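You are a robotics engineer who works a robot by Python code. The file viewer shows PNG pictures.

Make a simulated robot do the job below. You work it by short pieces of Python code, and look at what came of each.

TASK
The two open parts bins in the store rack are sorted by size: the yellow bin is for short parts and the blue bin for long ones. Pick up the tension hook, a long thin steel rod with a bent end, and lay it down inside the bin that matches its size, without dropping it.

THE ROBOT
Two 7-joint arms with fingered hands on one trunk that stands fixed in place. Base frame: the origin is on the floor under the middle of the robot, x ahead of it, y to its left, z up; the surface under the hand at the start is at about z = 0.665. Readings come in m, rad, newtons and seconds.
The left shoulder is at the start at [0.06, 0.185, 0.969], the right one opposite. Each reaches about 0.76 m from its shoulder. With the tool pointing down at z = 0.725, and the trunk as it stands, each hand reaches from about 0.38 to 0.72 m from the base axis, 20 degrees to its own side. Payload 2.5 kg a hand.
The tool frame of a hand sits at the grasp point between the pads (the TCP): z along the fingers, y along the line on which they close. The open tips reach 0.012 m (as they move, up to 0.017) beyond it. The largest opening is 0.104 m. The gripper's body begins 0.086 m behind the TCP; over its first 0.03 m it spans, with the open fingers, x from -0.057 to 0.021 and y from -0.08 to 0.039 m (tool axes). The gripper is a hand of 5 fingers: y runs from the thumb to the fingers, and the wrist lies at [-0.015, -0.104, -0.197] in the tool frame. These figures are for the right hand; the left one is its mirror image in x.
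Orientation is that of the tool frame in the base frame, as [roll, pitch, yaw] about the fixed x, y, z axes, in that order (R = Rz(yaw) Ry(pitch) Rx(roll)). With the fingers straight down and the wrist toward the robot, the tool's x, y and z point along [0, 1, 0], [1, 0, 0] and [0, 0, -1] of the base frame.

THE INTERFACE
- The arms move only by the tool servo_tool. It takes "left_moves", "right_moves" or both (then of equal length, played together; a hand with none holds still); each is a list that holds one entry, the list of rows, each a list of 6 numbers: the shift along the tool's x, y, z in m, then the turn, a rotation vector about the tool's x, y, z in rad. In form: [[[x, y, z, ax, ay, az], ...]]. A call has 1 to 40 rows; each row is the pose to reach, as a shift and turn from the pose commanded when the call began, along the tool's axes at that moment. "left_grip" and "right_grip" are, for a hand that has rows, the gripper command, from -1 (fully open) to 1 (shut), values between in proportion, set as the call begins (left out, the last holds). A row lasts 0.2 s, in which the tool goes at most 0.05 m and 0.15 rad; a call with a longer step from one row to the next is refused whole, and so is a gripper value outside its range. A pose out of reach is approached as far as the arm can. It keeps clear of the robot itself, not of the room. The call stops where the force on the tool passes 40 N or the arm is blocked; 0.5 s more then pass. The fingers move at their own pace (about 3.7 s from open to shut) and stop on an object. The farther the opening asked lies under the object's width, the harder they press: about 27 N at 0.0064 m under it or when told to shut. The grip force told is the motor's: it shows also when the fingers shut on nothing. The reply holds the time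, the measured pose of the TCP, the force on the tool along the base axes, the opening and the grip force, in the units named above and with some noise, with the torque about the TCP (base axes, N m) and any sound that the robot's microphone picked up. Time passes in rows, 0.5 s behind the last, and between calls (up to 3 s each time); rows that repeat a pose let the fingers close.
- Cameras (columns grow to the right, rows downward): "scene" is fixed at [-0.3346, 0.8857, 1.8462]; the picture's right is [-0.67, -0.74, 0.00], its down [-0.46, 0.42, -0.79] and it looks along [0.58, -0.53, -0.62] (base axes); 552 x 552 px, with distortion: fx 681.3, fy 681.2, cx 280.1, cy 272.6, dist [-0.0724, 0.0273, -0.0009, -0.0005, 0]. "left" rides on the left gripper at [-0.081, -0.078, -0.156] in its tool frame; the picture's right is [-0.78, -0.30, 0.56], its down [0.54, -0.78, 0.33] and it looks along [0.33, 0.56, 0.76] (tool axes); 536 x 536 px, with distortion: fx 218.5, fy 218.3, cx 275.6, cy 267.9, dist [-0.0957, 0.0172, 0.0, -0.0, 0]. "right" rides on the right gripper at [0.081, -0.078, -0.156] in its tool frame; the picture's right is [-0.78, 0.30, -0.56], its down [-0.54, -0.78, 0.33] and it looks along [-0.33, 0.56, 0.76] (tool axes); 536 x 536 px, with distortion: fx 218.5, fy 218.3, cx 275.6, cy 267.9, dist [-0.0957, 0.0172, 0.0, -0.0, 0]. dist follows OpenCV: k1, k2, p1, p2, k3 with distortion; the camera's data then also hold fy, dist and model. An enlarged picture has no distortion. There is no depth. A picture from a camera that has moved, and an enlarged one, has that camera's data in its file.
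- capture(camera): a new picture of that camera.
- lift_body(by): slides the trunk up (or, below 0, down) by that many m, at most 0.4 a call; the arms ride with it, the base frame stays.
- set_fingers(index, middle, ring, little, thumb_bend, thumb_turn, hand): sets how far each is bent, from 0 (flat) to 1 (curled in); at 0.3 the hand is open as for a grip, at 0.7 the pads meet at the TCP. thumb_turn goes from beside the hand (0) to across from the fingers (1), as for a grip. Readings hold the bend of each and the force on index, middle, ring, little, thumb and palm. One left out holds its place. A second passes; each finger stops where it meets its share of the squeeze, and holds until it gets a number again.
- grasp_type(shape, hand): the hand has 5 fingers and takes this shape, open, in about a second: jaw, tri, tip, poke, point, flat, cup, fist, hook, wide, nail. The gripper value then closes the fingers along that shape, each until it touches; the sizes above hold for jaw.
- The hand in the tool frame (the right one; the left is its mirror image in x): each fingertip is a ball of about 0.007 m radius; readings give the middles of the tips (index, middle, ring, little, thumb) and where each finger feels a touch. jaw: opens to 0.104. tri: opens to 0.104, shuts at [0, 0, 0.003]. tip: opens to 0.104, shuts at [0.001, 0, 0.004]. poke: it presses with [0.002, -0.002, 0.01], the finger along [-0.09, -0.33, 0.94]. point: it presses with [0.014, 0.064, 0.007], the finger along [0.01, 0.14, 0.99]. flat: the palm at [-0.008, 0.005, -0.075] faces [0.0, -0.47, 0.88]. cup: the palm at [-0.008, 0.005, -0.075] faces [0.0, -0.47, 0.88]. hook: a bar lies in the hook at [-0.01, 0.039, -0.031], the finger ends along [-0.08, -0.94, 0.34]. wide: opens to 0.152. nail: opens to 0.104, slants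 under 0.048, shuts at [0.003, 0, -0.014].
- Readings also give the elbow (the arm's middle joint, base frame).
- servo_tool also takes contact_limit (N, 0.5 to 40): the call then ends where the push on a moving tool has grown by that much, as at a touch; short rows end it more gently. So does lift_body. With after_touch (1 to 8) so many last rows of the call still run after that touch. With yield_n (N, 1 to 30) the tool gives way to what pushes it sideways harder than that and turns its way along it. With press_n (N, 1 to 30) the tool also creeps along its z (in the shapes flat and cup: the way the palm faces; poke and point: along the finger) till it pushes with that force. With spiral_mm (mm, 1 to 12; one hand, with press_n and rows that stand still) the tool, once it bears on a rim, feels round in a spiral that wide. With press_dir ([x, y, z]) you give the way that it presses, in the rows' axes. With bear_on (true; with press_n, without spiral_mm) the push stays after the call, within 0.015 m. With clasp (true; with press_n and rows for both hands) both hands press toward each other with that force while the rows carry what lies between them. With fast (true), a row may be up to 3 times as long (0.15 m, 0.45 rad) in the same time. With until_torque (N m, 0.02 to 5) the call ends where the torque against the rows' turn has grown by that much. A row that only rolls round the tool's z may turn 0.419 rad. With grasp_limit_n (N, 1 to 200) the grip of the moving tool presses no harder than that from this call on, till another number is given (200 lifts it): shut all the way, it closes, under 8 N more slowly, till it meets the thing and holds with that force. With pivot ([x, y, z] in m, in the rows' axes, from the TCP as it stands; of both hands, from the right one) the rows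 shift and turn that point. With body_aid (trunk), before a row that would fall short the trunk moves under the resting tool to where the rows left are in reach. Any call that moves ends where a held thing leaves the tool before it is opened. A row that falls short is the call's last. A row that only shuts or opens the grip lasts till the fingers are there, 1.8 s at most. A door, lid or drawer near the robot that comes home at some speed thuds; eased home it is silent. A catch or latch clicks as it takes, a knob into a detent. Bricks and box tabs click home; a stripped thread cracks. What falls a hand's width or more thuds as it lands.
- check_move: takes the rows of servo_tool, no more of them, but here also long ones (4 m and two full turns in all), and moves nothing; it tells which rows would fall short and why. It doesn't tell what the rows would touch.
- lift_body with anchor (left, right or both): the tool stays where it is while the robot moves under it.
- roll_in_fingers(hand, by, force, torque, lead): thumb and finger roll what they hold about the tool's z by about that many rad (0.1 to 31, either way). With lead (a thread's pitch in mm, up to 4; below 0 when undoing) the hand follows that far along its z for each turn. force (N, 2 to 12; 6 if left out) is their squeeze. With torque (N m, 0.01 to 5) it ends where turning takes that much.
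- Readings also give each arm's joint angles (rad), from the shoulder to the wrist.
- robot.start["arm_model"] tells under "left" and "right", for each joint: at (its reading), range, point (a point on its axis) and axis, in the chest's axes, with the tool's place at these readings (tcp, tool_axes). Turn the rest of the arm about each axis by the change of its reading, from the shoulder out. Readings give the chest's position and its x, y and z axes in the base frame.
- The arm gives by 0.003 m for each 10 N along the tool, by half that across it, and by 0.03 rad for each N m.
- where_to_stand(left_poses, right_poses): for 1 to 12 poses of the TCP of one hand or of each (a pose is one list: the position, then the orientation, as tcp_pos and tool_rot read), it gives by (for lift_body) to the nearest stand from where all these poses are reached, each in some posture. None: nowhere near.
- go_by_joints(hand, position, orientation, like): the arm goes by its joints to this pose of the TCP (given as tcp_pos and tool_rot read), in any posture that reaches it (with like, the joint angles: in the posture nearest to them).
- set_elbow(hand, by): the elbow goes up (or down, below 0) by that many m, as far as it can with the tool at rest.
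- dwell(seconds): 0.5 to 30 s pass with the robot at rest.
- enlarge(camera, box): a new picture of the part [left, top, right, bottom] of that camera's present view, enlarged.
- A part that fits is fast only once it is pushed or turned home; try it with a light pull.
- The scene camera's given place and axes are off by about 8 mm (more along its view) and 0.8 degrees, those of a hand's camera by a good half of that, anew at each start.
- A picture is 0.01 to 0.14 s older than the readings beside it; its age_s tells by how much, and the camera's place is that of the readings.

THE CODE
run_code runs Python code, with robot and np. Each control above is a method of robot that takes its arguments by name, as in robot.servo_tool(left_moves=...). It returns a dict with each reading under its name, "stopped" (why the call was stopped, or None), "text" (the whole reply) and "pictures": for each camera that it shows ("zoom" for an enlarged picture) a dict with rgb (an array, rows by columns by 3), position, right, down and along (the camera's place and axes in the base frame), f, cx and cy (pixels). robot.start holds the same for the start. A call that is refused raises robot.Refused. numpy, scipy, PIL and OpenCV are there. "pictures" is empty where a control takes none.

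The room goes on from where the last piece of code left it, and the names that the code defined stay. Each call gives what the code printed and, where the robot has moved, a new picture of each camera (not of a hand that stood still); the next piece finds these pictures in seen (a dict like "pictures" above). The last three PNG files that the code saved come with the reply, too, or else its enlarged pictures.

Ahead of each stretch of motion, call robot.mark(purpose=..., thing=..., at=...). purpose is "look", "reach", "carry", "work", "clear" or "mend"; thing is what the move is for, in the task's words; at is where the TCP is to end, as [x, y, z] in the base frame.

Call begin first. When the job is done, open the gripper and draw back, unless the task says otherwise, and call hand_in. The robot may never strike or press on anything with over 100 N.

Request:
begin()

```text
The code runs in /workdir/runs/start0.
time_s: 0.0
left_tcp_pos: [0.4397, 0.3379, 1.092]
left_tool_rot: [-3.14, 0.0, 1.571]
left_ft_force: [-0.8, 0.7, -0.9]
left_wrist_torque: [0.0, 0.01, 0.02]
left_width: 0.1037
left_grasp_force: 0.1
left_shape: jaw
left_bend: [0.3, 0.3, 0.3, 0.3, 0.3, 0.97]
left_finger forces: [0.0, 0.0, 0.0, 0.0, 0.0, 0.1]
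left_fingertips: [[-0.0068, 0.0581, 0.0035], [0.0109, 0.0585, 0.0041], [0.0277, 0.0598, -0.0004], [0.043, 0.0576, -0.0187], [-0.0003, -0.059, 0.0022]]
left_joint angles: [2.065, 0.92, -0.948, 1.248, 1.304, -2.011, 0.239]
left_elbow: [0.2089, 0.3885, 1.0638]
right_tcp_pos: [0.523, -0.0889, 1.031]
right_tool_rot: [-3.141, 0.001, 1.569]
right_ft_force: [0.7, -0.4, -0.1]
right_wrist_torque: [-0.01, 0.0, -0.01]
right_width: 0.1037
right_grasp_force: 0.0
right_shape: jaw
right_bend: [0.3, 0.3, 0.3, 0.3, 0.3, 0.97]
right_finger forces: [0.1, 0.0, 0.0, 0.1, 0.0, 0.0]
right_fingertips: [[0.0057, 0.0585, 0.0023], [-0.0104, 0.059, 0.0039], [-0.0278, 0.0588, -0.0002], [-0.0435, 0.0568, -0.0185], [0.0, -0.0588, 0.0017]]
right_joint angles: [1.979, 0.401, -1.196, 1.269, -1.868, 1.766, -2.346]
right_elbow: [0.2867, -0.2745, 1.0792]
trunk travel left (down, up): [-0.364, 0.576]
chest position: [-0.0, 0.0009, 0.9704]
chest axes: [[1.0, -0.0002, 0.0], [0.0002, 1.0, 0.0], [0.0, 0.0, 1.0]]
at 0 s; pictures: scene, right, left
```

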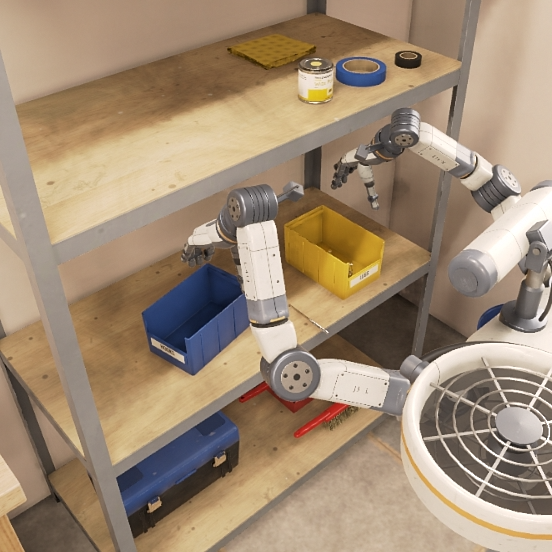

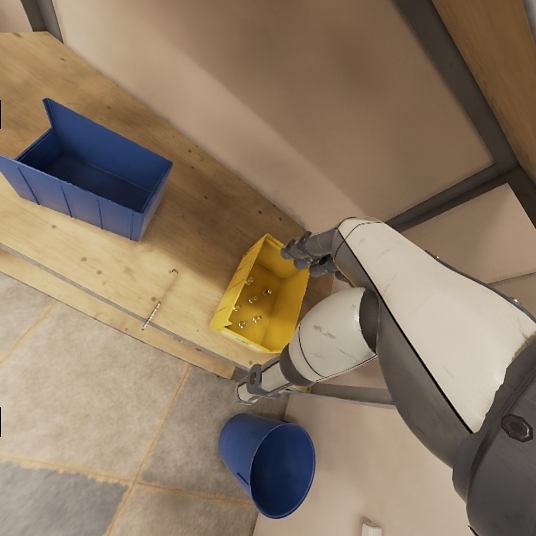

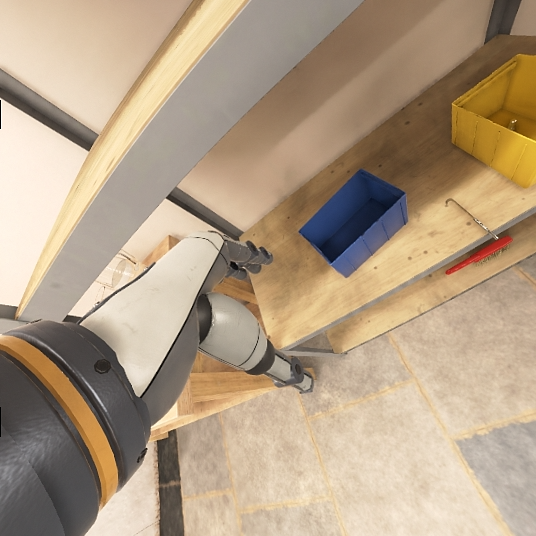

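```python
import pprint
s=robot.start
print(s.keys())
for k,v in s['pictures'].items():
    print(k,{a:b for a,b in v.items() if a!='rgb'})
pprint.pprint(s['arm_model'])
z1=robot.enlarge(camera='scene',box=[260,270,360,370])
z2=robot.enlarge(camera='right',box=[110,250,210,350])
z3=robot.enlarge(camera='left',box=[425,170,525,270])
for z in (z1,z2,z3):
    print({a:b for a,b in z['pictures']['zoom'].items() if a!='rgb'}, z['pictures']['zoom']['rgb'].shape)
```

```text
dict_keys(['stopped', 'text', 'time_s', 'left_tcp_pos', 'left_tool_rot', 'left_ft_force', 'left_wrist_torque', 'left_width', 'left_grasp_force', 'left_shape', 'left_bend', 'left_finger forces', 'left_fingertips', 'left_joint angles', 'left_elbow', 'right_tcp_pos', 'right_tool_rot', 'right_ft_force', 'right_wrist_torque', 'right_width', 'right_grasp_force', 'right_shape', 'right_bend', 'right_finger forces', 'right_fingertips', 'right_joint angles', 'right_elbow', 'trunk travel left (down, up)', 'chest position', 'chest axes', 'pictures', 'arm_model'])
scene {'position': array([-0.3346,  0.8857,  1.8462]), 'right': array([-0.6717, -0.7408,  0.    ]), 'down': array([-0.459 ,  0.4162, -0.785 ]), 'along': array([ 0.5815, -0.5273, -0.6196]), 'f': 681.3, 'cx': 280.1, 'cy': 272.6, 'fy': 681.2, 'dist': array([-0.0724,  0.0273, -0.0009, -0.0005,  0.    ]), 'model': 'radial', 'age_s': 0.029}
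right {'position': array([ 0.4456, -0.0065,  1.1879]), 'right': array([ 0.297 , -0.7766,  0.5555]), 'down': array([-0.7769, -0.5348, -0.3323]), 'along': array([ 0.5552, -0.3329, -0.7622]), 'f': 218.5, 'cx': 275.6, 'cy': 267.9, 'fy': 218.3, 'dist': array([-0.0957,  0.0172,  0.    , -0.    ,  0.    ]), 'model': 'radial', 'age_s': 0.023}
left {'position': array([0.3605, 0.2566, 1.2474]), 'right': array([-0.2942, -0.7772, -0.5563]), 'down': array([-0.7776,  0.5331, -0.3335]), 'along': array([ 0.5558,  0.3344, -0.7612]), 'f': 218.5, 'cx': 275.6, 'cy': 267.9, 'fy': 218.3, 'dist': array([-0.0957,  0.0172,  0.    , -0.    ,  0.    ]), 'model': 'radial', 'age_s': 0.042}
{'left': {'at': [2.0656, 0.91961, -0.94859, 1.24756, 1.30411, -2.0101, 0.23894],
          'axis': [[0.0, -1.0, 0.0],
                   [-0.4748, 0.0, 0.8801],
                   [-0.5334, -0.7954, -0.2878],
                   [0.7938, -0.3533, -0.495],
                   [-0.4464, 0.2143, -0.8688],
                   [-0.1892, -0.9716, -0.1425],
                   [-0.6018, 0.0001, 0.7987]],
          'point': [[0.06, 0.1262, 0.0],
                    [0.06, 0.185, 0.0],
                    [0.1032, 0.2494, 0.0233],
                    [0.2099, 0.3899, 0.0941],
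                    [0.2553, 0.3903, 0.1666],
                    [0.3342, 0.3524, 0.3202],
                    [0.3673, 0.3524, 0.2763]],
          'range': [[-1.15192, 2.96706],
                    [-0.40143, 2.56563],
                    [-2.56563, 2.56563],
                    [0.03491, 2.51327],
                    [-2.86234, 2.86234],
                    [-2.00713, 2.00713],
                    [-3.00197, 3.00197]],
          'slides': [False, False, False, False, False, False, False],
          'tcp': [0.4386, 0.3374, 0.123],
          'tool_axes': [[0.0001, 1.0, 0.0],
                        [1.0, -0.0001, -0.0001],
                        [-0.0001, 0.0, -1.0]]},
 'right': {'at': [1.97868,
                  0.40177,
                  -1.19573,
                  1.26833,
                  -1.86768,
                  1.76558,
                  -2.34572],
           'axis': [[0.0, -1.0, 0.0],
                    [0.3967, 0.0, -0.9179],
                    [0.8449, -0.391, 0.3651],
                    [-0.5006, -0.3372, 0.7973],
                    [0.4317, 0.7011, 0.5676],
                    [-0.5711, 0.6995, -0.4296],
                    [0.6015, 0.0004, -0.7989]],
           'point': [[0.06, -0.1262, 0.0],
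                     [0.06, -0.185, 0.0],
                     [0.1284, -0.2167, 0.0296],
                     [0.2919, -0.2734, 0.1082],
                     [0.3428, -0.2277, 0.1595],
                     [0.4191, -0.1037, 0.2599],
                     [0.4522, -0.1037, 0.216]],
           'range': [[-1.15192, 2.96706],
                     [-0.40143, 2.56563],
                     [-2.56563, 2.56563],
                     [0.03491, 2.51327],
                     [-2.86234, 2.86234],
                     [-2.00713, 2.00713],
                     [-3.00197, 3.00197]],
           'slides': [False, False, False, False, False, False, False],
           'tcp': [0.5235, -0.0886, 0.0626],
           'tool_axes': [[-0.0005, 1.0, 0.0002],
                         [1.0, 0.0005, -0.0004],
                         [-0.0004, 0.0002, -1.0]]}}
{'position': array([-0.3346,  0.8857,  1.8462]), 'right': array([-0.6717, -0.7408,  0.    ]), 'down': array([-0.459 ,  0.4162, -0.785 ]), 'along': array([ 0.5815, -0.5273, -0.6196]), 'f': 3747.9, 'cx': 111.0, 'cy': 14.2, 'age_s': 0.029} (552, 552, 3)
{'position': array([ 0.4456, -0.0065,  1.1879]), 'right': array([ 0.297 , -0.7766,  0.5555]), 'down': array([-0.7769, -0.5348, -0.3323]), 'along': array([ 0.5552, -0.3329, -0.7622]), 'f': 1052.1, 'cx': 854.7, 'cy': 101.4, 'age_s': 0.023} (536, 536, 3)
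{'position': array([0.3605, 0.2566, 1.2474]), 'right': array([-0.2942, -0.7772, -0.5563]), 'down': array([-0.7776,  0.5331, -0.3335]), 'along': array([ 0.5558,  0.3344, -0.7612]), 'f': 919.3, 'cx': -657.9, 'cy': 497.5, 'age_s': 0.042} (536, 536, 3)
at 0 s; pictures: 002_zoom.png, 003_zoom.png, 004_zoom.png
```

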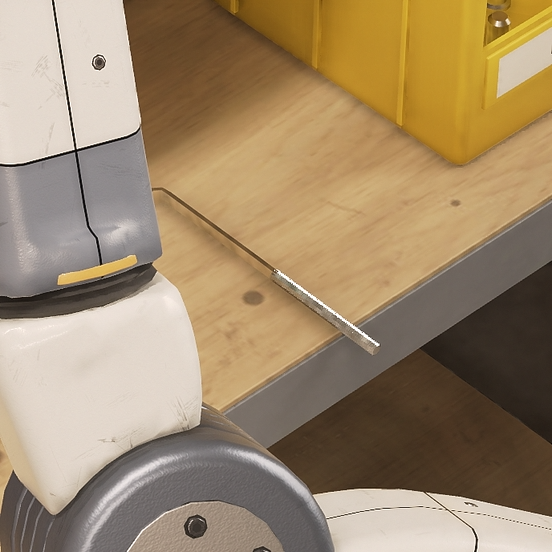

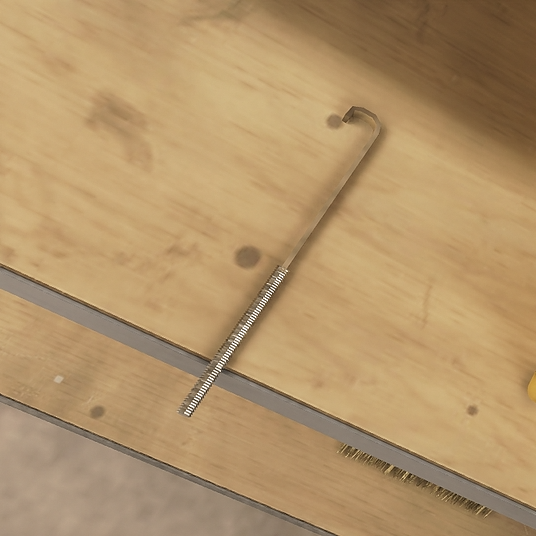

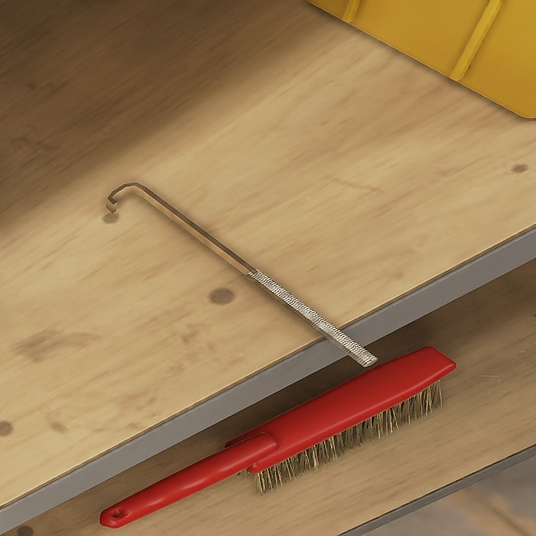

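```python
import cv2
from PIL import Image
from scipy.spatial.transform import Rotation as Rot
def ray(c,uv):
    u,v=uv
    fx=c['f'];fy=c.get('fy',fx)
    if 'dist' in c:
        K=np.array([[fx,0,c['cx']],[0,fy,c['cy']],[0,0,1]])
        p=cv2.undistortPointsIter(np.array([[[u,v]]],float),K,np.array(c['dist']),None,None,(3,100,1e-9))[0,0]
    else: p=np.array([(u-c['cx'])/fx,(v-c['cy'])/fy])
    d=p[0]*c['right']+p[1]*c['down']+c['along']
    return np.array(c['position']),d/np.linalg.norm(d)
def tri(*obs):
    A=np.zeros((3,3));b=np.zeros(3);rs=[]
    for c,uv in obs:
        o,d=ray(c,uv);M=np.eye(3)-np.outer(d,d);A+=M;b+=M@o;rs.append((o,M))
    p=np.linalg.solve(A,b)
    return p.round(4),[round(float(np.linalg.norm(M@(p-o))),4) for o,M in rs]
def onz(c,uv,z):
    o,d=ray(c,uv);return (o+d*(z-o[2])/d[2]).round(4)
def proj(c,P):
    P=np.atleast_2d(P)-c['position']
    X=np.stack([P@c['right'],P@c['down'],P@c['along']],1)
    fx=c['f'];fy=c.get('fy',fx)
    K=np.array([[fx,0,c['cx']],[0,fy,c['cy']],[0,0,1]])
    return cv2.projectPoints(X,np.zeros(3),np.zeros(3),K,np.array(c.get('dist',np.zeros(5)),float))[0][:,0]
Z1,Z2,Z3=[z['pictures']['zoom'] for z in (z1,z2,z3)]
for n,a,b,c in [('end',(376,349),(185,414),(372,362)),('thr',(275,272),(283,269),(252,273)),('knot',(253,298),(247,257),(221,296)),('knot2',(455,203),(472,410),(519,168))]:
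    print(n,tri((Z1,a),(Z2,b),(Z3,c)),tri((Z2,b),(Z3,c)), onz(Z1,a,.665),onz(Z2,b,.665),onz(Z3,c,.665))
print('bend',tri((Z2,(368,112)),(Z3,(122,187))))
print('knot3',tri((Z2,(334,121)),(Z3,(110,218))))
b1=robot.enlarge(camera='scene',box=[130,245,270,385])['pictures']['zoom']
b2=robot.enlarge(camera='right',box=[0,80,185,265])['pictures']['zoom']
b3=robot.enlarge(camera='left',box=[290,160,420,290])['pictures']['zoom']
```

```text
end (array([ 0.4969, -0.008 ,  0.6938]), [0.0146, 0.0045, 0.0105]) (array([ 0.5037, -0.005 ,  0.6802]), [0.0016, 0.0016]) [ 0.5097 -0.0434  0.665 ] [ 0.5039 -0.0054  0.665 ] [ 0.5092 -0.0116  0.665 ]
thr (array([ 0.5591, -0.006 ,  0.6996]), [0.0143, 0.0046, 0.0112]) (array([ 0.5695, -0.0045,  0.6792]), [0.0009, 0.0009]) [ 0.5782 -0.0456  0.665 ] [ 0.572  -0.0047  0.665 ] [ 0.5756 -0.0109  0.665 ]
knot (array([0.5584, 0.0081, 0.6938]), [0.014, 0.0046, 0.0106]) (array([0.568 , 0.0103, 0.6759]), [0.0009, 0.0009]) [ 0.5722 -0.0255  0.665 ] [0.5697 0.0104 0.665 ] [0.5729 0.0057 0.665 ]
knot2 (array([ 0.5451, -0.1074,  0.6879]), [0.0165, 0.005, 0.0119]) (array([ 0.5543, -0.1073,  0.6695]), [0.0017, 0.0017]) [ 0.5555 -0.1435  0.665 ] [ 0.5536 -0.1086  0.665 ] [ 0.5575 -0.1098  0.665 ]
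bend (array([0.6461, 0.0037, 0.6861]), [0.0006, 0.0006])
knot3 (array([0.6389, 0.0138, 0.675 ]), [0.0002, 0.0002])
at 0 s; pictures: 005_zoom.png, 006_zoom.png, 007_zoom.png
```

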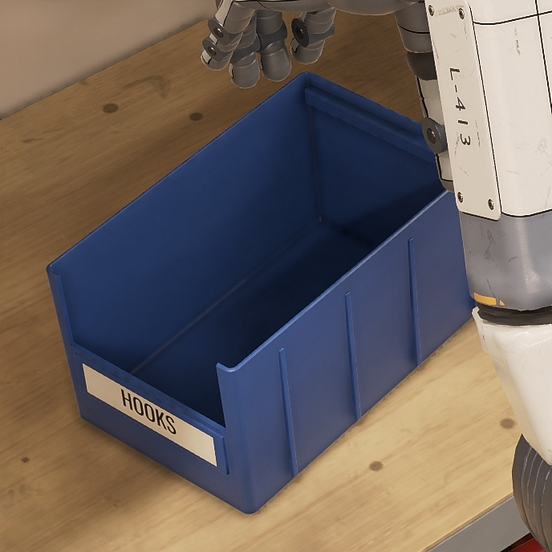

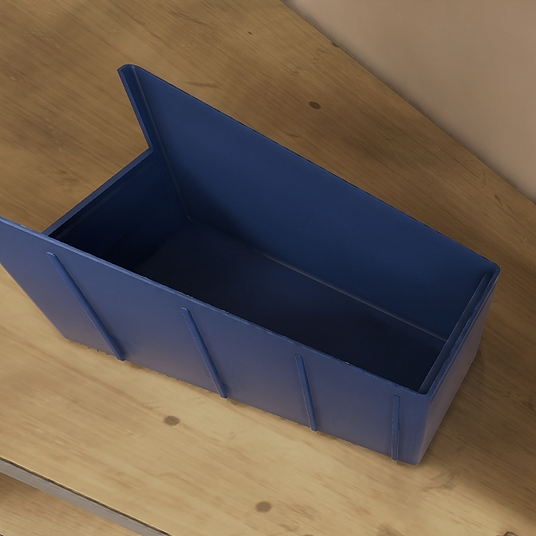

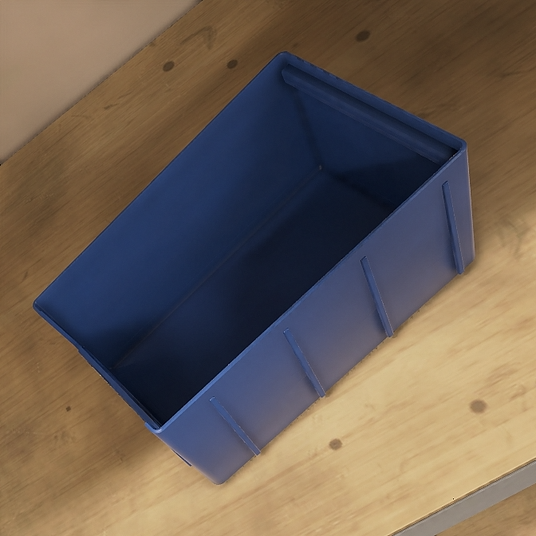

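```python
for n,a,b,c in [('far-right top',(304,72),(498,268),(283,53)),('near-right top',None,(428,399),(465,143)),('far-left top',(50,266),(126,66),(35,304)),('near-left top',(224,368),None,(157,431)),('near-right bot',None,(416,465),(474,262)),('near-left bot',(250,514),(66,337),(219,485)),('inner far right',(320,219),None,(320,168)),('inner far left',None,(190,219),None),('knotA',(376,466),(171,420),(335,444)),('knotB',(507,424),(263,507),(478,406)),('rib1top',(282,349),(51,254),(213,399)),('rib2top',(348,293),(185,309),(287,331)),('rib3top',(411,239),(298,356),(364,258))]:
    obs=[(C,p) for C,p in ((b1,a),(b2,b),(b3,c)) if p]
    if len(obs)<2: continue
    print(n,tri(*obs), tri((b2,b),(b3,c)) if b and c else '')
y1=robot.enlarge(camera='scene',box=[270,190,400,320])['pictures']['zoom']
y2=robot.enlarge(camera='right',box=[195,225,335,365])['pictures']['zoom']
y3=robot.enlarge(camera='left',box=[386,40,536,190])['pictures']['zoom']
```

```text
far-right top (array([0.7755, 0.1301, 0.8225]), [0.0058, 0.0051, 0.0092]) (array([0.7937, 0.1337, 0.8034]), [0.0034, 0.0034])
near-right top (array([0.6569, 0.1023, 0.8005]), [0.0005, 0.0005]) (array([0.6569, 0.1023, 0.8005]), [0.0005, 0.0005])
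far-left top (array([0.7296, 0.3441, 0.8198]), [0.0017, 0.0028, 0.0037]) (array([0.7351, 0.3485, 0.813 ]), [0.0022, 0.0022])
near-left top (array([0.5955, 0.3176, 0.819 ]), [0.0009, 0.0009]) 
near-right bot (array([0.6599, 0.1063, 0.6747]), [0.0021, 0.0021]) (array([0.6599, 0.1063, 0.6747]), [0.0021, 0.0021])
near-left bot (array([0.6022, 0.3132, 0.6955]), [0.006, 0.0038, 0.0042]) (array([0.608 , 0.3185, 0.687 ]), [0.0009, 0.0009])
inner far right (array([0.7394, 0.1487, 0.7408]), [0.0037, 0.0037]) 
knotA (array([0.5847, 0.2362, 0.696 ]), [0.0084, 0.0043, 0.0056]) (array([0.5914, 0.2412, 0.687 ]), [0.0005, 0.0005])
knotB (array([0.5601, 0.1571, 0.695 ]), [0.0102, 0.0041, 0.0074]) (array([0.5674, 0.1617, 0.6838]), [0.0003, 0.0003])
rib1top (array([0.6023, 0.2794, 0.8055]), [0.0054, 0.0042, 0.0042]) (array([0.6082, 0.2844, 0.7979]), [0.0016, 0.0016])
rib2top (array([0.6137, 0.2247, 0.8064]), [0.0066, 0.0047, 0.0059]) (array([0.6217, 0.2302, 0.7955]), [0.0017, 0.0017])
rib3top (array([0.6249, 0.1702, 0.8079]), [0.0078, 0.0046, 0.0074]) (array([0.635 , 0.1752, 0.7943]), [0.0012, 0.0012])
at 0 s; pictures: 008_zoom.png, 009_zoom.png, 010_zoom.png
```

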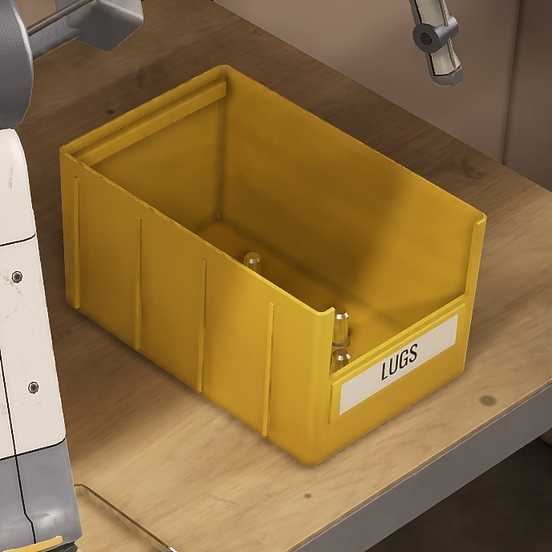

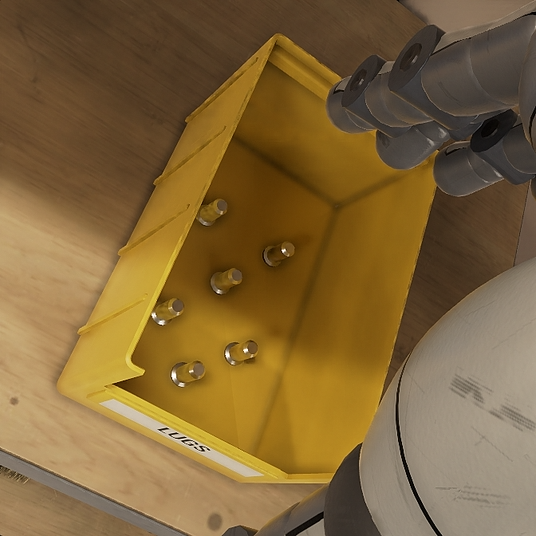

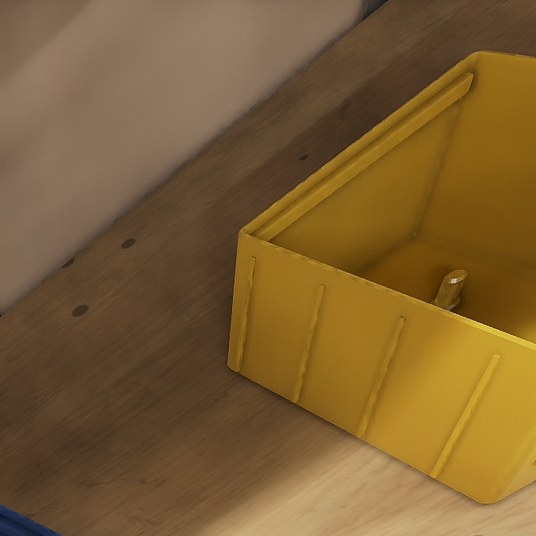

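```python
from scipy.optimize import least_squares
for C in (Z1,b1,y1): C['name']='scene'
for C in (Z2,b2,y2): C['name']='right'
for C in (Z3,b3,y3): C['name']='left'
pts={
'end':(None,[(Z1,(376,349)),(Z2,(185,414)),(Z3,(372,362))]),
'thr':(None,[(Z1,(275,272)),(Z2,(283,269)),(Z3,(252,273))]),
'knot':('shelf',[(Z1,(253,298)),(Z2,(247,257)),(Z3,(221,296))]),
'knot2':('shelf',[(Z1,(455,203)),(Z2,(472,410)),(Z3,(519,168))]),
'knot3':('shelf',[(Z2,(334,121)),(Z3,(110,218))]),
'bend':(None,[(Z2,(368,112)),(Z3,(122,187))]),
'tip':(None,[(Z2,(346,120)),(Z3,(112,209))]),
'FRt':('btop',[(b1,(304,72)),(b2,(498,268)),(b3,(283,53))]),
'NRt':('btop',[(b2,(428,399)),(b3,(465,143))]),
'FLt':('btop',[(b1,(50,266)),(b2,(126,66)),(b3,(35,304))]),
'NLt':('btop',[(b1,(226,369)),(b3,(157,431))]),
'knotA':('shelf',[(b1,(376,466)),(b2,(171,420)),(b3,(335,444))]),
'knotB':('shelf',[(b1,(507,424)),(b2,(263,507)),(b3,(478,406))]),
'r1':('rib',[(b1,(282,349)),(b2,(51,254)),(b3,(213,399))]),
'r2':('rib',[(b1,(348,293)),(b2,(185,309)),(b3,(287,331))]),
'r3':('rib',[(b1,(411,239)),(b2,(298,356)),(b3,(364,258))]),
'r4':('rib',[(b2,(396,396)),(b3,(446,182))]),
'yFL':('ytop',[(y1,(62,148)),(y2,(277,35)),(y3,(241,232))]),
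'yFR':('ytop',[(y1,(226,66)),(y3,(478,52))]),
'yNL':('ytop',[(y1,(326,315)),(y2,(128,363))]),
'knot5':('shelf',[(y1,(487,401)),(y2,(214,521))]),
}
def corr(c,x):
    c=dict(c);B=np.stack([c['right'],c['down'],c['along']],1)
    B2=B@Rot.from_rotvec(x[3:]).as_matrix()
    c['position']=c['position']+B@x[:3]
    c['right'],c['down'],c['along']=B2.T
    return c
names=['scene','right','left']
def normpt(c,uv):
    o,d=ray(c,uv);B=np.stack([c['right'],c['down'],c['along']],1);q=np.linalg.solve(B,d);return q[:2]/q[2]
def BA(pts,zs=0.005,z0=0.665):
    keys=list(pts);groups=sorted({g for g,_ in pts.values() if g})
    P0=np.array([tri(*pts[k][1])[0] for k in keys])
    g0=[np.mean([P0[i,2] for i,k in enumerate(keys) if pts[k][0]==g]) for g in groups]
    nm={k:[normpt(c,uv) for c,uv in pts[k][1]] for k in keys}
    def res(x):
        cam=x[:18].reshape(3,6);G=x[18:18+len(groups)];P=x[18+len(groups):].reshape(-1,3)
        r=list(cam[0]/np.array([.005,.005,.008,.008,.008,.008]))
        for j in (1,2): r+=list(cam[j]/np.array([.003,.003,.004,.005,.005,.005]))
        r.append((G[groups.index('shelf')]-z0)/zs)
        for i,k in enumerate(keys):
            g,obs=pts[k]
            if g: r.append((P[i,2]-G[groups.index(g)])/0.0004)
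            for (c,uv),n in zip(obs,nm[k]):
                cc=corr(c,cam[names.index(c['name'])]);d=P[i]-cc['position']
                r+=list((np.array([d@cc['right'],d@cc['down']])/(d@cc['along'])-n)*c['f']/2.0)
        return np.array(r)
    sol=least_squares(res,np.r_[np.zeros(18),g0,P0.ravel()],loss='soft_l1',f_scale=2)
    x=sol.x
    print('cost',sol.cost,len(sol.fun));print(x[:18].reshape(3,6).round(4));print(dict(zip(groups,x[18:18+len(groups)].round(4))))
    P=dict(zip(keys,x[18+len(groups):].reshape(-1,3)))
    for k in keys: print(k,P[k].round(4))
    return dict(zip(names,x[:18].reshape(3,6))),P
np.set_printoptions(suppress=True,linewidth=150)
CE,P=BA(pts)
u1=robot.enlarge(camera='scene',box=[0,0,552,552])['pictures']['zoom']
u2=robot.enlarge(camera='scene',box=[300,60,540,300])['pictures']['zoom']
u3=robot.enlarge(camera='scene',box=[160,160,440,440])['pictures']['zoom']
```

```text
cost 14.006987007522174 144
[[-0.0007  0.0015  0.0039 -0.0069 -0.0121 -0.006 ]
 [-0.0002  0.0019  0.0111 -0.0021  0.0016  0.0003]
 [-0.0038  0.0004 -0.0058  0.0009  0.0008  0.0012]]
{'btop': np.float64(0.7917), 'rib': np.float64(0.7795), 'shelf': np.float64(0.6666), 'ytop': np.float64(0.7919)}
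end [ 0.5064 -0.0108  0.6714]
thr [ 0.5723 -0.01    0.673 ]
knot [0.5716 0.0044 0.6666]
knot2 [ 0.5558 -0.112   0.6666]
knot3 [0.6431 0.0081 0.6666]
bend [ 0.65   -0.0021  0.6787]
tip [0.6467 0.0042 0.6667]
FRt [0.8044 0.1299 0.7917]
NRt [0.663  0.0975 0.7917]
FLt [0.7525 0.3547 0.7919]
NLt [0.6139 0.3253 0.7917]
knotA [0.5992 0.2408 0.6666]
knotB [0.5735 0.1586 0.6666]
r1 [0.6181 0.2862 0.7794]
r2 [0.6306 0.2292 0.7794]
r3 [0.6434 0.1722 0.7795]
r4 [0.6564 0.115  0.7795]
yFL [ 0.8008 -0.1276  0.7919]
yFR [ 0.8004 -0.2738  0.7919]
yNL [ 0.5681 -0.1288  0.7919]
knot5 [ 0.5433 -0.2632  0.6666]
at 0 s; pictures: 011_zoom.png, 012_zoom.png, 013_zoom.png
```

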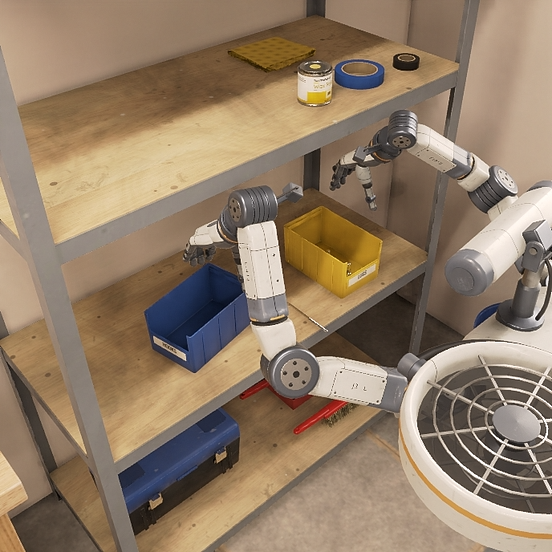

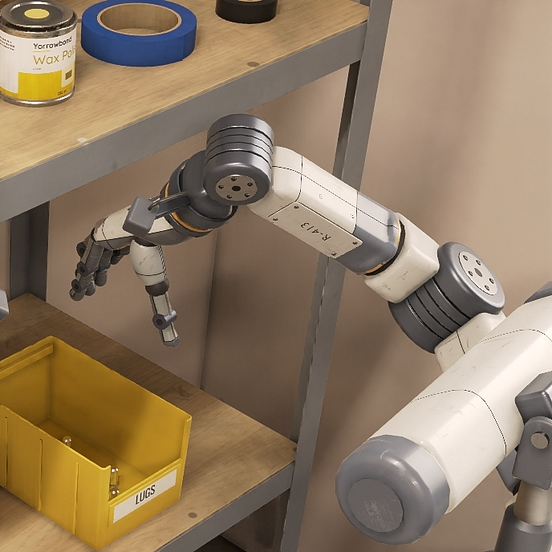

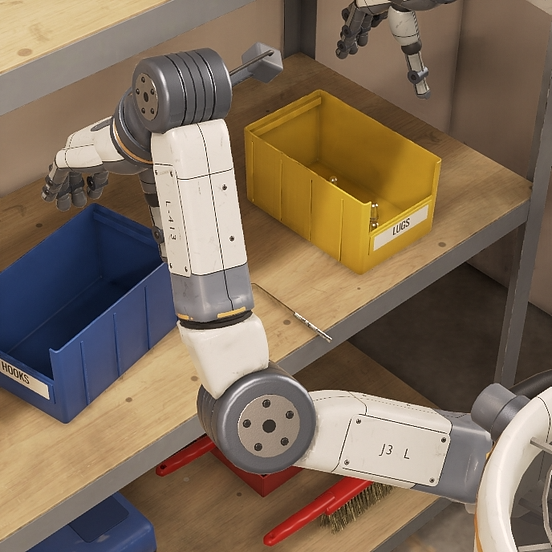

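```python
AM=s['arm_model']['left']
def fk(q,AM=AM):
    R=np.eye(3);t=np.zeros(3);pts=[]
    for i in range(7):
        a=np.array(AM['axis'][i]);a/=np.linalg.norm(a);p=np.array(AM['point'][i])
        pts.append(R@p+t)
        Ri=Rot.from_rotvec(a*(q[i]-AM['at'][i])).as_matrix()
        t=t+R@(p-Ri@p);R=R@Ri
    return R@np.array(AM['tcp'])+t,R@np.array(AM['tool_axes']).T,np.array(pts)
for q4 in (0.035,0.1,0.2,0.3,0.4,0.5,0.6,0.7,0.8,1.0):
    q=list(AM['at']);q[3]=q4;p,R,pp=fk(q);print(q4,np.linalg.norm(pp[5]-pp[1]).round(4))
def rpy(R): return list(Rot.from_matrix(R).as_euler('xyz'))
R0=np.array([[0,1,0],[1,0,0],[0,0,-1.]]).T
for x in (0.67,0.68,0.69,0.695,0.70,0.71,0.73):
    r=robot.where_to_stand(left_poses=[[x,0.17,0.70]+rpy(R0)])
    print(x,r['text'][:250])
h1=robot.enlarge(camera='scene',box=[320,100,440,220])['pictures']['zoom']
h2=robot.enlarge(camera='scene',box=[170,160,310,300])['pictures']['zoom']
h3=robot.enlarge(camera='left',box=[440,190,504,254])['pictures']['zoom']
```

```text
0.035 0.5306
0.1 0.5313
0.2 0.5313
0.3 0.53
0.4 0.5274
0.5 0.5234
0.6 0.5181
0.7 0.5116
0.8 0.5037
1.0 0.4843
0.67 by: None
0.68 by: None
0.69 by: None
0.695 by: None
0.7 by: None
0.71 by: None
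0.73 by: None
at 0 s; pictures: scene, 021_zoom.png, 022_zoom.png, 023_zoom.png
```

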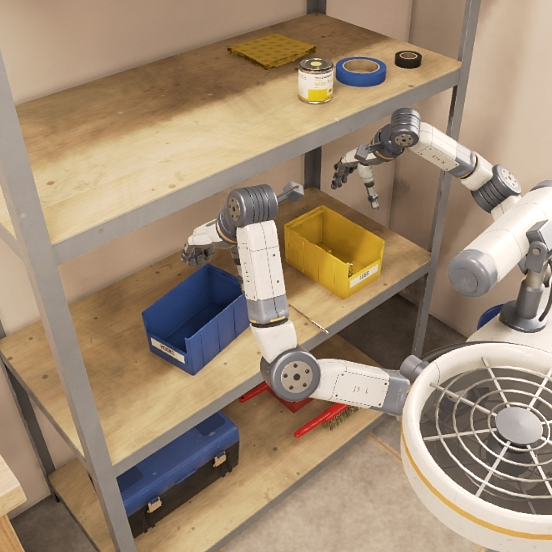

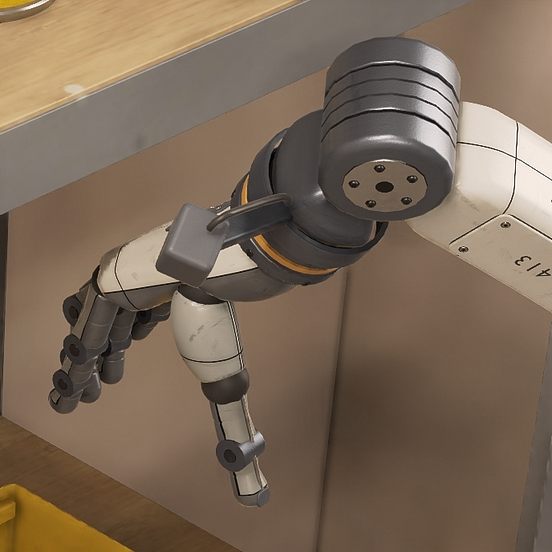

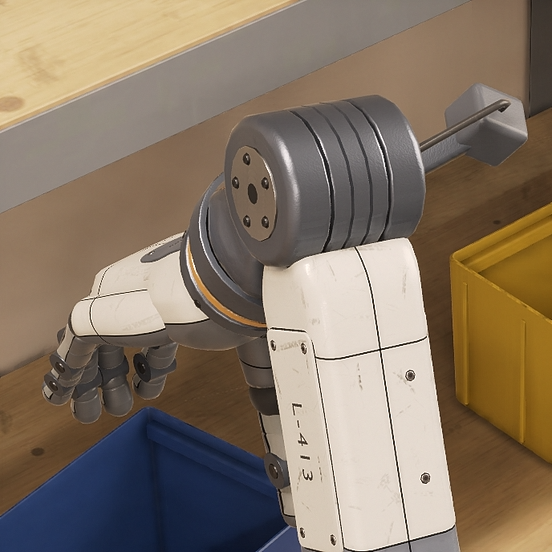

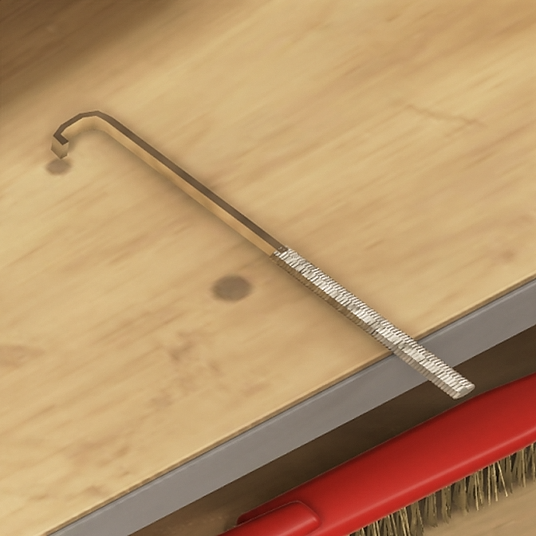

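```python
print(rpy(R0))
for x in (0.55,0.6,0.62,0.64,0.65,0.66):
    r=robot.where_to_stand(left_poses=[[x,0.17,0.70]+rpy(R0)])
    print(x,r['text'][:250])
def pose(r,h='left'): return np.array(r[h+'_tcp_pos']),Rot.from_euler('xyz',r[h+'_tool_rot']).as_matrix()
def row(p0,R0_,p,R): return [float(v) for v in np.r_[R0_.T@(np.array(p)-p0),Rot.from_matrix(R0_.T@R).as_rotvec()]]
pL,RL=pose(s)
for x in (0.66,0.67,0.68,0.69,0.70,0.72):
    r=robot.check_move(left_moves=[[row(pL,RL,[0.5,0.2,0.85],R0),row(pL,RL,[x,0.17,0.773],R0)]])
    print(x,r['text'][:600])
print(r.keys())
```

```text
[np.float64(3.141592653589793), np.float64(0.0), np.float64(1.5707963267948966)]
0.55 by: 0.0
0.6 by: -0.1
0.62 by: -0.1
0.64 by: -0.1
0.65 by: -0.1
0.66 by: 0.0
0.66 every row is in reach
left fingertips at the last pose, as now bent (base frame): [[0.717, 0.163, 0.771], [0.718, 0.18, 0.77], [0.719, 0.197, 0.774], [0.716, 0.212, 0.793], [0.6, 0.169, 0.772]]
0.67 every row is in reach
left fingertips at the last pose, as now bent (base frame): [[0.727, 0.163, 0.771], [0.728, 0.18, 0.77], [0.729, 0.197, 0.774], [0.726, 0.212, 0.793], [0.61, 0.169, 0.772]]
0.68 every row is in reach
left fingertips at the last pose, as now bent (base frame): [[0.737, 0.163, 0.771], [0.738, 0.18, 0.77], [0.739, 0.197, 0.774], [0.736, 0.212, 0.793], [0.62, 0.169, 0.772]]
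0.69 every row is in reach
left fingertips at the last pose, as now bent (base frame): [[0.747, 0.163, 0.771], [0.748, 0.18, 0.77], [0.749, 0.197, 0.774], [0.746, 0.212, 0.793], [0.63, 0.169, 0.772]]
0.7 left hand would fall short: row 2 (row 2: the arm is stretched; short by 0.004 m and 0.0 rad; no clear posture reaches the last pose from here; it does with the tool turned by [0.0, -0.262, 0.0] rad about the base axes; with body_aid the robot looks for a place from which the rows are in reach)
left fingertips at the last pose, as now bent (base frame): [[0.757, 0.163, 0.771], [0.758, 0.18, 0.77], [0.759, 0.197, 0.774], [0.756, 0.212, 0.793], [0.64, 0.169, 0.772]]
0.72 left hand would fall short: row 2 (row 2: the arm is stretched; short by 0.024 m and 0.0 rad; no clear posture reaches the last pose from here; it does with the tool turned by [0.0, -0.524, 0.0] rad about the base axes; with body_aid the robot looks for a place from which the rows are in reach)
left fingertips at the last pose, as now bent (base frame): [[0.777, 0.163, 0.771], [0.778, 0.18, 0.77], [0.779, 0.197, 0.774], [0.776, 0.212, 0.793], [0.66, 0.169, 0.772]]
dict_keys(['stopped', 'text', 'left hand would fall short', 'left fingertips at the last pose, as now bent (base frame)', 'pictures'])
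at 0 s; pictures: scene
```

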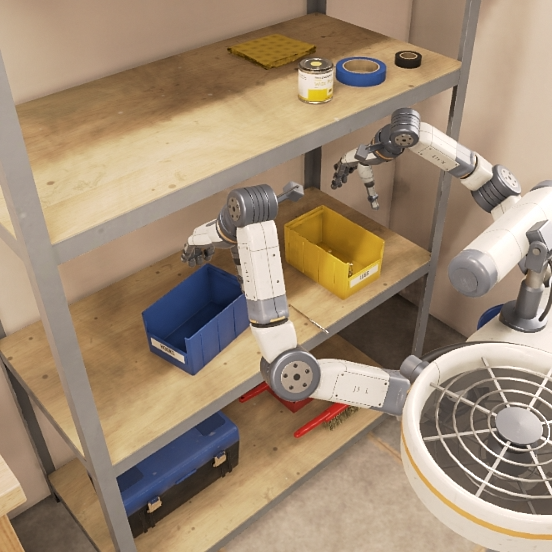

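```python
W=np.array([0.015,-0.1053,-0.1972]);AX=np.array([0,0.6018,0.7987]);PE=np.array([0,0.7987,-0.6018]);EX=np.array([1.,0,0])
def ring(al,rx,rp=None,n=60,off=0):
    rp=rp or rx
    t=np.linspace(0,2*np.pi,n);return W+al*AX+off*PE+rx*np.cos(t)[:,None]*EX+rp*np.sin(t)[:,None]*PE
def draw(c,curves,p,R,mirror=False,scale=2):
    im=cv2.resize(c['rgb'],None,fx=scale,fy=scale,interpolation=cv2.INTER_CUBIC)
    for cur,col in curves:
        cur=np.array(cur,float)
        if mirror: cur=cur*[-1,1,1]
        Pw=cur@R.T+p
        d=Pw-c['position'];ok=(d@c['along'])/np.linalg.norm(d,axis=1)>0.42
        uv=(proj(c,Pw)+0.5)*scale-0.5
        for (u,v),o in zip(uv,ok):
            if o and abs(u)<5000 and abs(v)<5000: cv2.circle(im,(int(round(u)),int(round(v))),2,col,-1)
    return im
pR,RR=pose(s,'right')
curves=[(ring(0.085,0.034),(255,0,0)),(ring(0.055,0.036),(0,255,0)),(ring(0.10,0.025,0.015),(0,255,255)),(np.array(s['left_fingertips']),(255,0,255)),([W],(255,255,0))]
Image.fromarray(draw(corr(h1,CE['scene']),curves,pR,RR,True)).save('a.png')
Image.fromarray(draw(corr(h2,CE['scene']),curves,pL,RL)).save('b.png')
Image.fromarray(draw(s['pictures']['left'],curves,pL,RL)).save('c.png')
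```

```text
at 0 s; pictures: a.png, b.png, c.png
```

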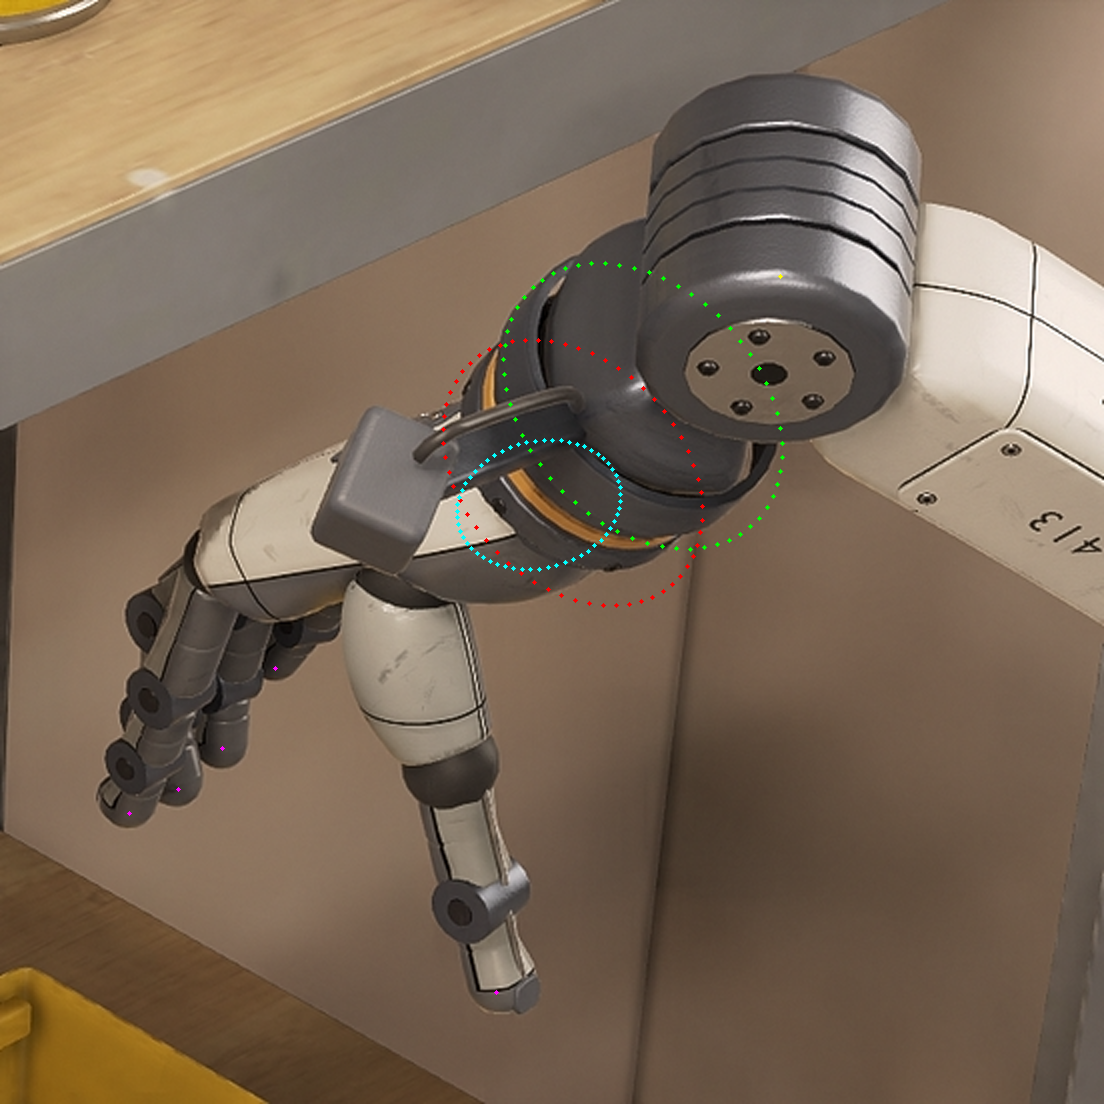

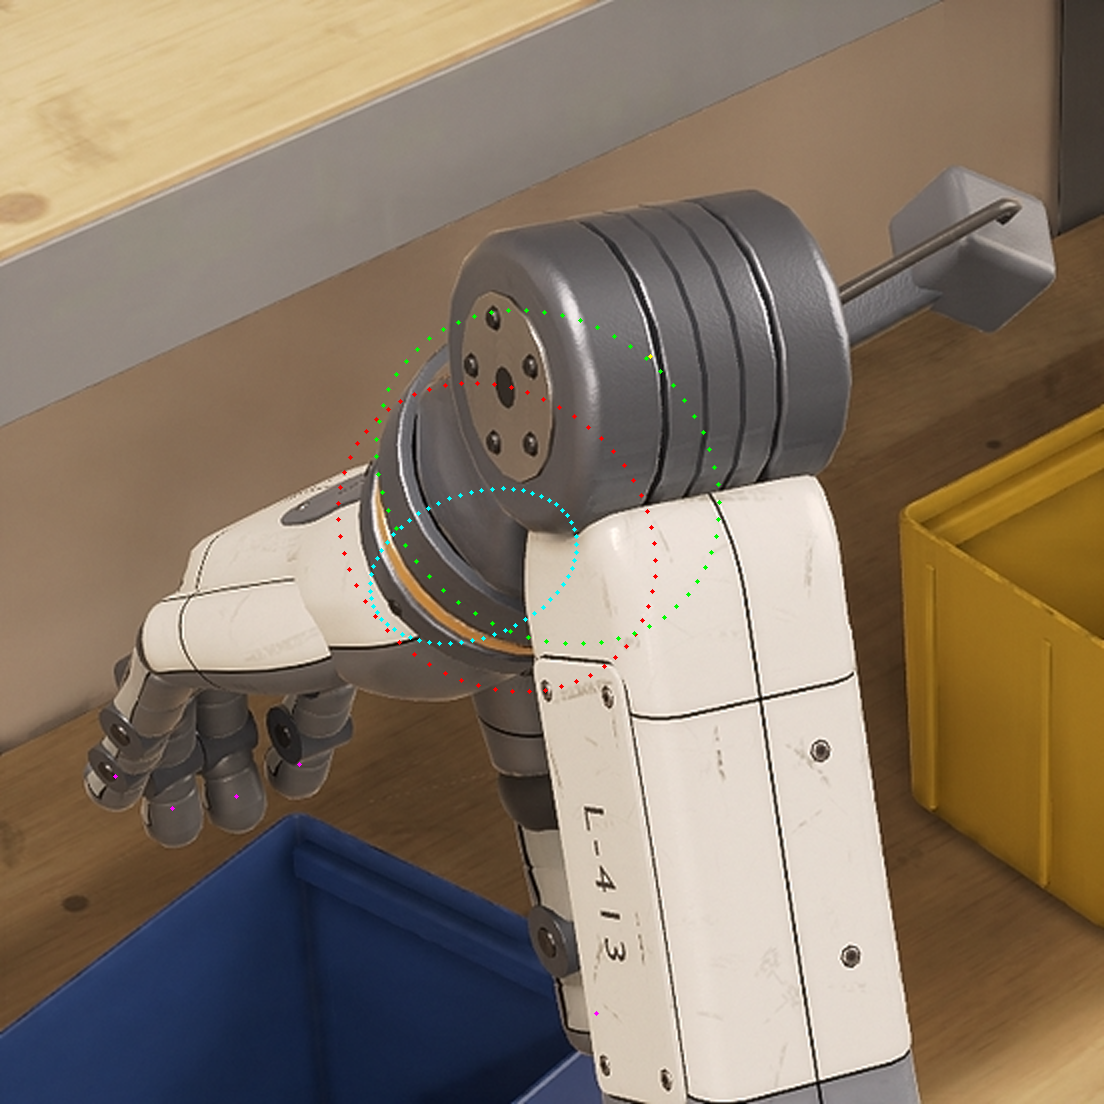

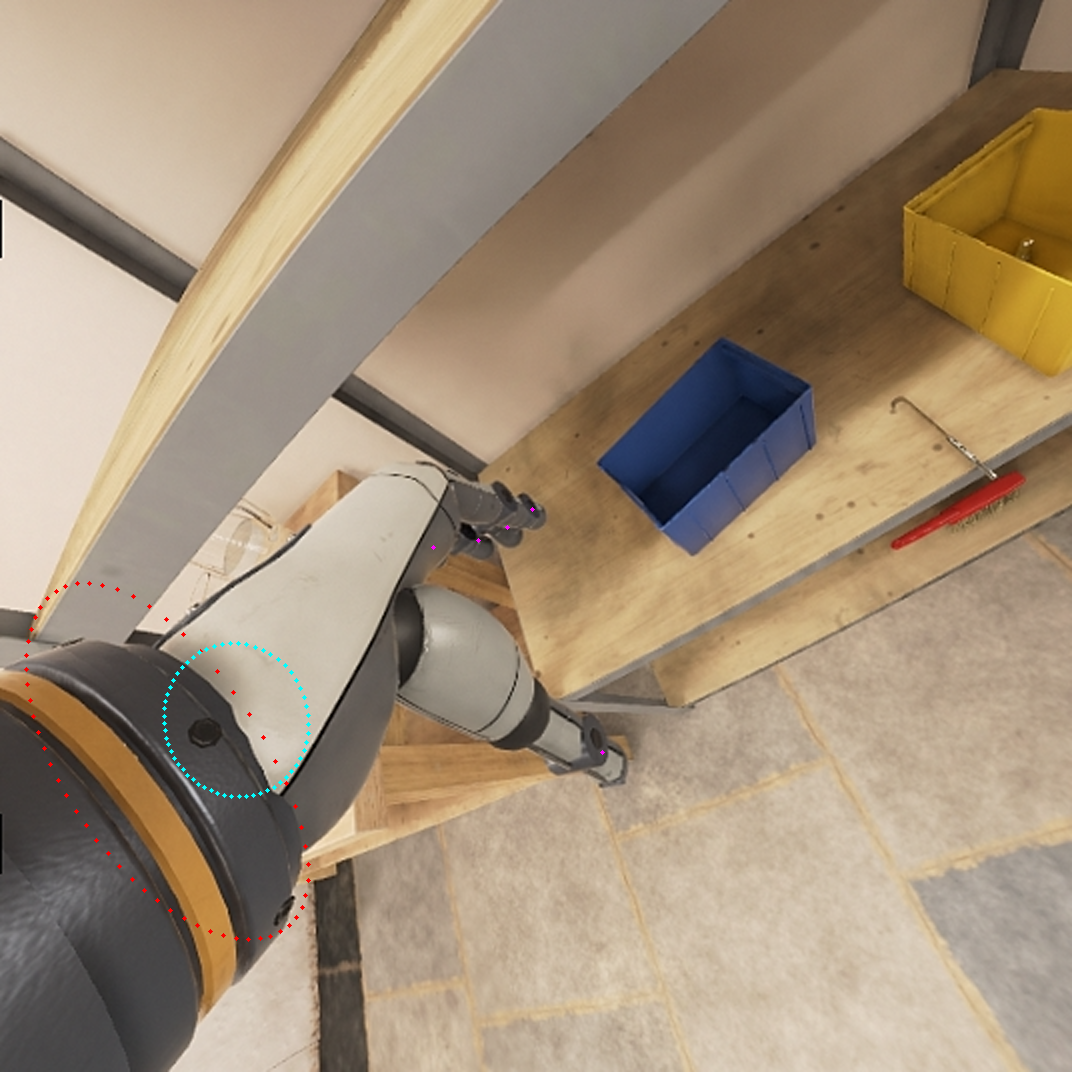

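```python
from scipy.spatial.transform import Slerp
def Rtool(yaw,beta=0,roll=0):
    # yaw: heading of tool x; beta: fingers lean toward tool +x; roll: fingers lean toward tool +y
    return Rot.from_euler('xyz',[np.pi,0,np.radians(yaw)]).as_matrix()@Rot.from_euler('x',-np.radians(roll)).as_matrix()@Rot.from_euler('y',np.radians(beta)).as_matrix()
def bez(ps,t):
    ps=[np.array(p,float) for p in ps]
    while len(ps)>1: ps=[a*(1-t)+b*t for a,b in zip(ps[:-1],ps[1:])]
    return ps[0]
def path(ps,Ra,Rb,n):
    sl=Slerp([0,1],Rot.from_matrix([Ra,Rb]))
    ts=(1-np.cos(np.pi*np.arange(1,n+1)/n))/2
    return [(bez(ps,t),sl(t).as_matrix()) for t in ts]
def show(r):
    for k in ('stopped','time_s','left_tcp_pos','left_tool_rot','left_ft_force','left_wrist_torque','left_width','left_grasp_force','left_bend','left_finger forces','left_fingertips','left_joint angles','left_elbow','chest position','right_tcp_pos'):
        if k in r: print(k,r[k])
    for k in r:
        if k not in s and k!='pictures': print(k,r[k])
Rg=Rtool(0,8);print(Rg.round(3))
pre=np.array([0.558,-0.010,0.725])
robot.mark(purpose='reach',thing='tension hook',at=[0.565,-0.010,0.68])
r=robot.lift_body(by=-0.08)
r=robot.grasp_type(shape='tip',hand='left');show(r)
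cp,cR=pose(r)
pp=path([cp,[0.47,0.17,0.92],[0.545,0.0,0.82],pre],cR,Rg,18)
rows=[row(cp,cR,p,R) for p,R in pp]
c=robot.check_move(left_moves=[rows]);print(c['text'])
if c['text'].startswith('every row'):
    r=robot.servo_tool(left_moves=[rows],left_grip=0.6);show(r);cp,cR=pp[-1]
```

```text
[[ 0.99   0.     0.139]
 [ 0.    -1.    -0.   ]
 [ 0.139  0.    -0.99 ]]
stopped None
time_s 2.5
left_tcp_pos [0.4387, 0.3375, 1.0125]
left_tool_rot [-3.14, 0.0, 1.571]
left_ft_force [-0.5, -0.8, -0.4]
left_wrist_torque [0.01, 0.01, 0.0]
left_width 0.0977
left_grasp_force 0.1
left_bend [0.31, 0.92, 0.93, 0.92, 0.3, 0.97]
left_finger forces [0.0, 0.0, 0.0, 0.0, 0.1, 0.0]
left_fingertips [[-0.0006, 0.0575, 0.0028], [0.0094, -0.004, -0.0444], [0.0259, -0.0056, -0.0516], [0.0372, -0.0089, -0.0561], [-0.0003, -0.059, 0.0022]]
left_joint angles [2.066, 0.92, -0.949, 1.248, 1.306, -2.009, 0.239]
left_elbow [0.21, 0.3909, 0.983]
chest position [-0.0005, -0.0002, 0.8885]
right_tcp_pos [0.5231, -0.0886, 0.9523]
every row is in reach
left fingertips at the last pose, as now bent (base frame): [[0.558, -0.068, 0.723], [0.561, -0.006, 0.772], [0.576, -0.003, 0.781], [0.587, -0.001, 0.787], [0.559, 0.049, 0.723]]
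stopped None
time_s 6.7
left_tcp_pos [0.558, -0.0105, 0.7256]
left_tool_rot [3.139, -0.141, 0.005]
left_ft_force [0.1, -0.2, -0.2]
left_wrist_torque [-0.01, 0.01, 0.0]
left_width 0.0222
left_grasp_force 0.0
left_bend [0.62, 0.93, 0.95, 0.96, 0.61, 1.0]
left_finger forces [0.0, 0.0, 0.0, 0.1, 0.0, 0.0]
left_fingertips [[0.0002, 0.0172, 0.0039], [0.0085, -0.0034, -0.0466], [0.0247, -0.0069, -0.0565], [0.0361, -0.0083, -0.0624], [0.0, -0.0189, 0.0028]]
left_joint angles [1.463, 0.222, -1.155, 0.901, 1.693, -1.323, -1.002]
left_elbow [0.3275, 0.2296, 0.8699]
chest position [-0.0005, -0.0002, 0.8883]
right_tcp_pos [0.523, -0.0886, 0.9524]
left joints allow a turn about the tool's z of [0.175, -2.443]
at 7 s; pictures: scene, right, left
```

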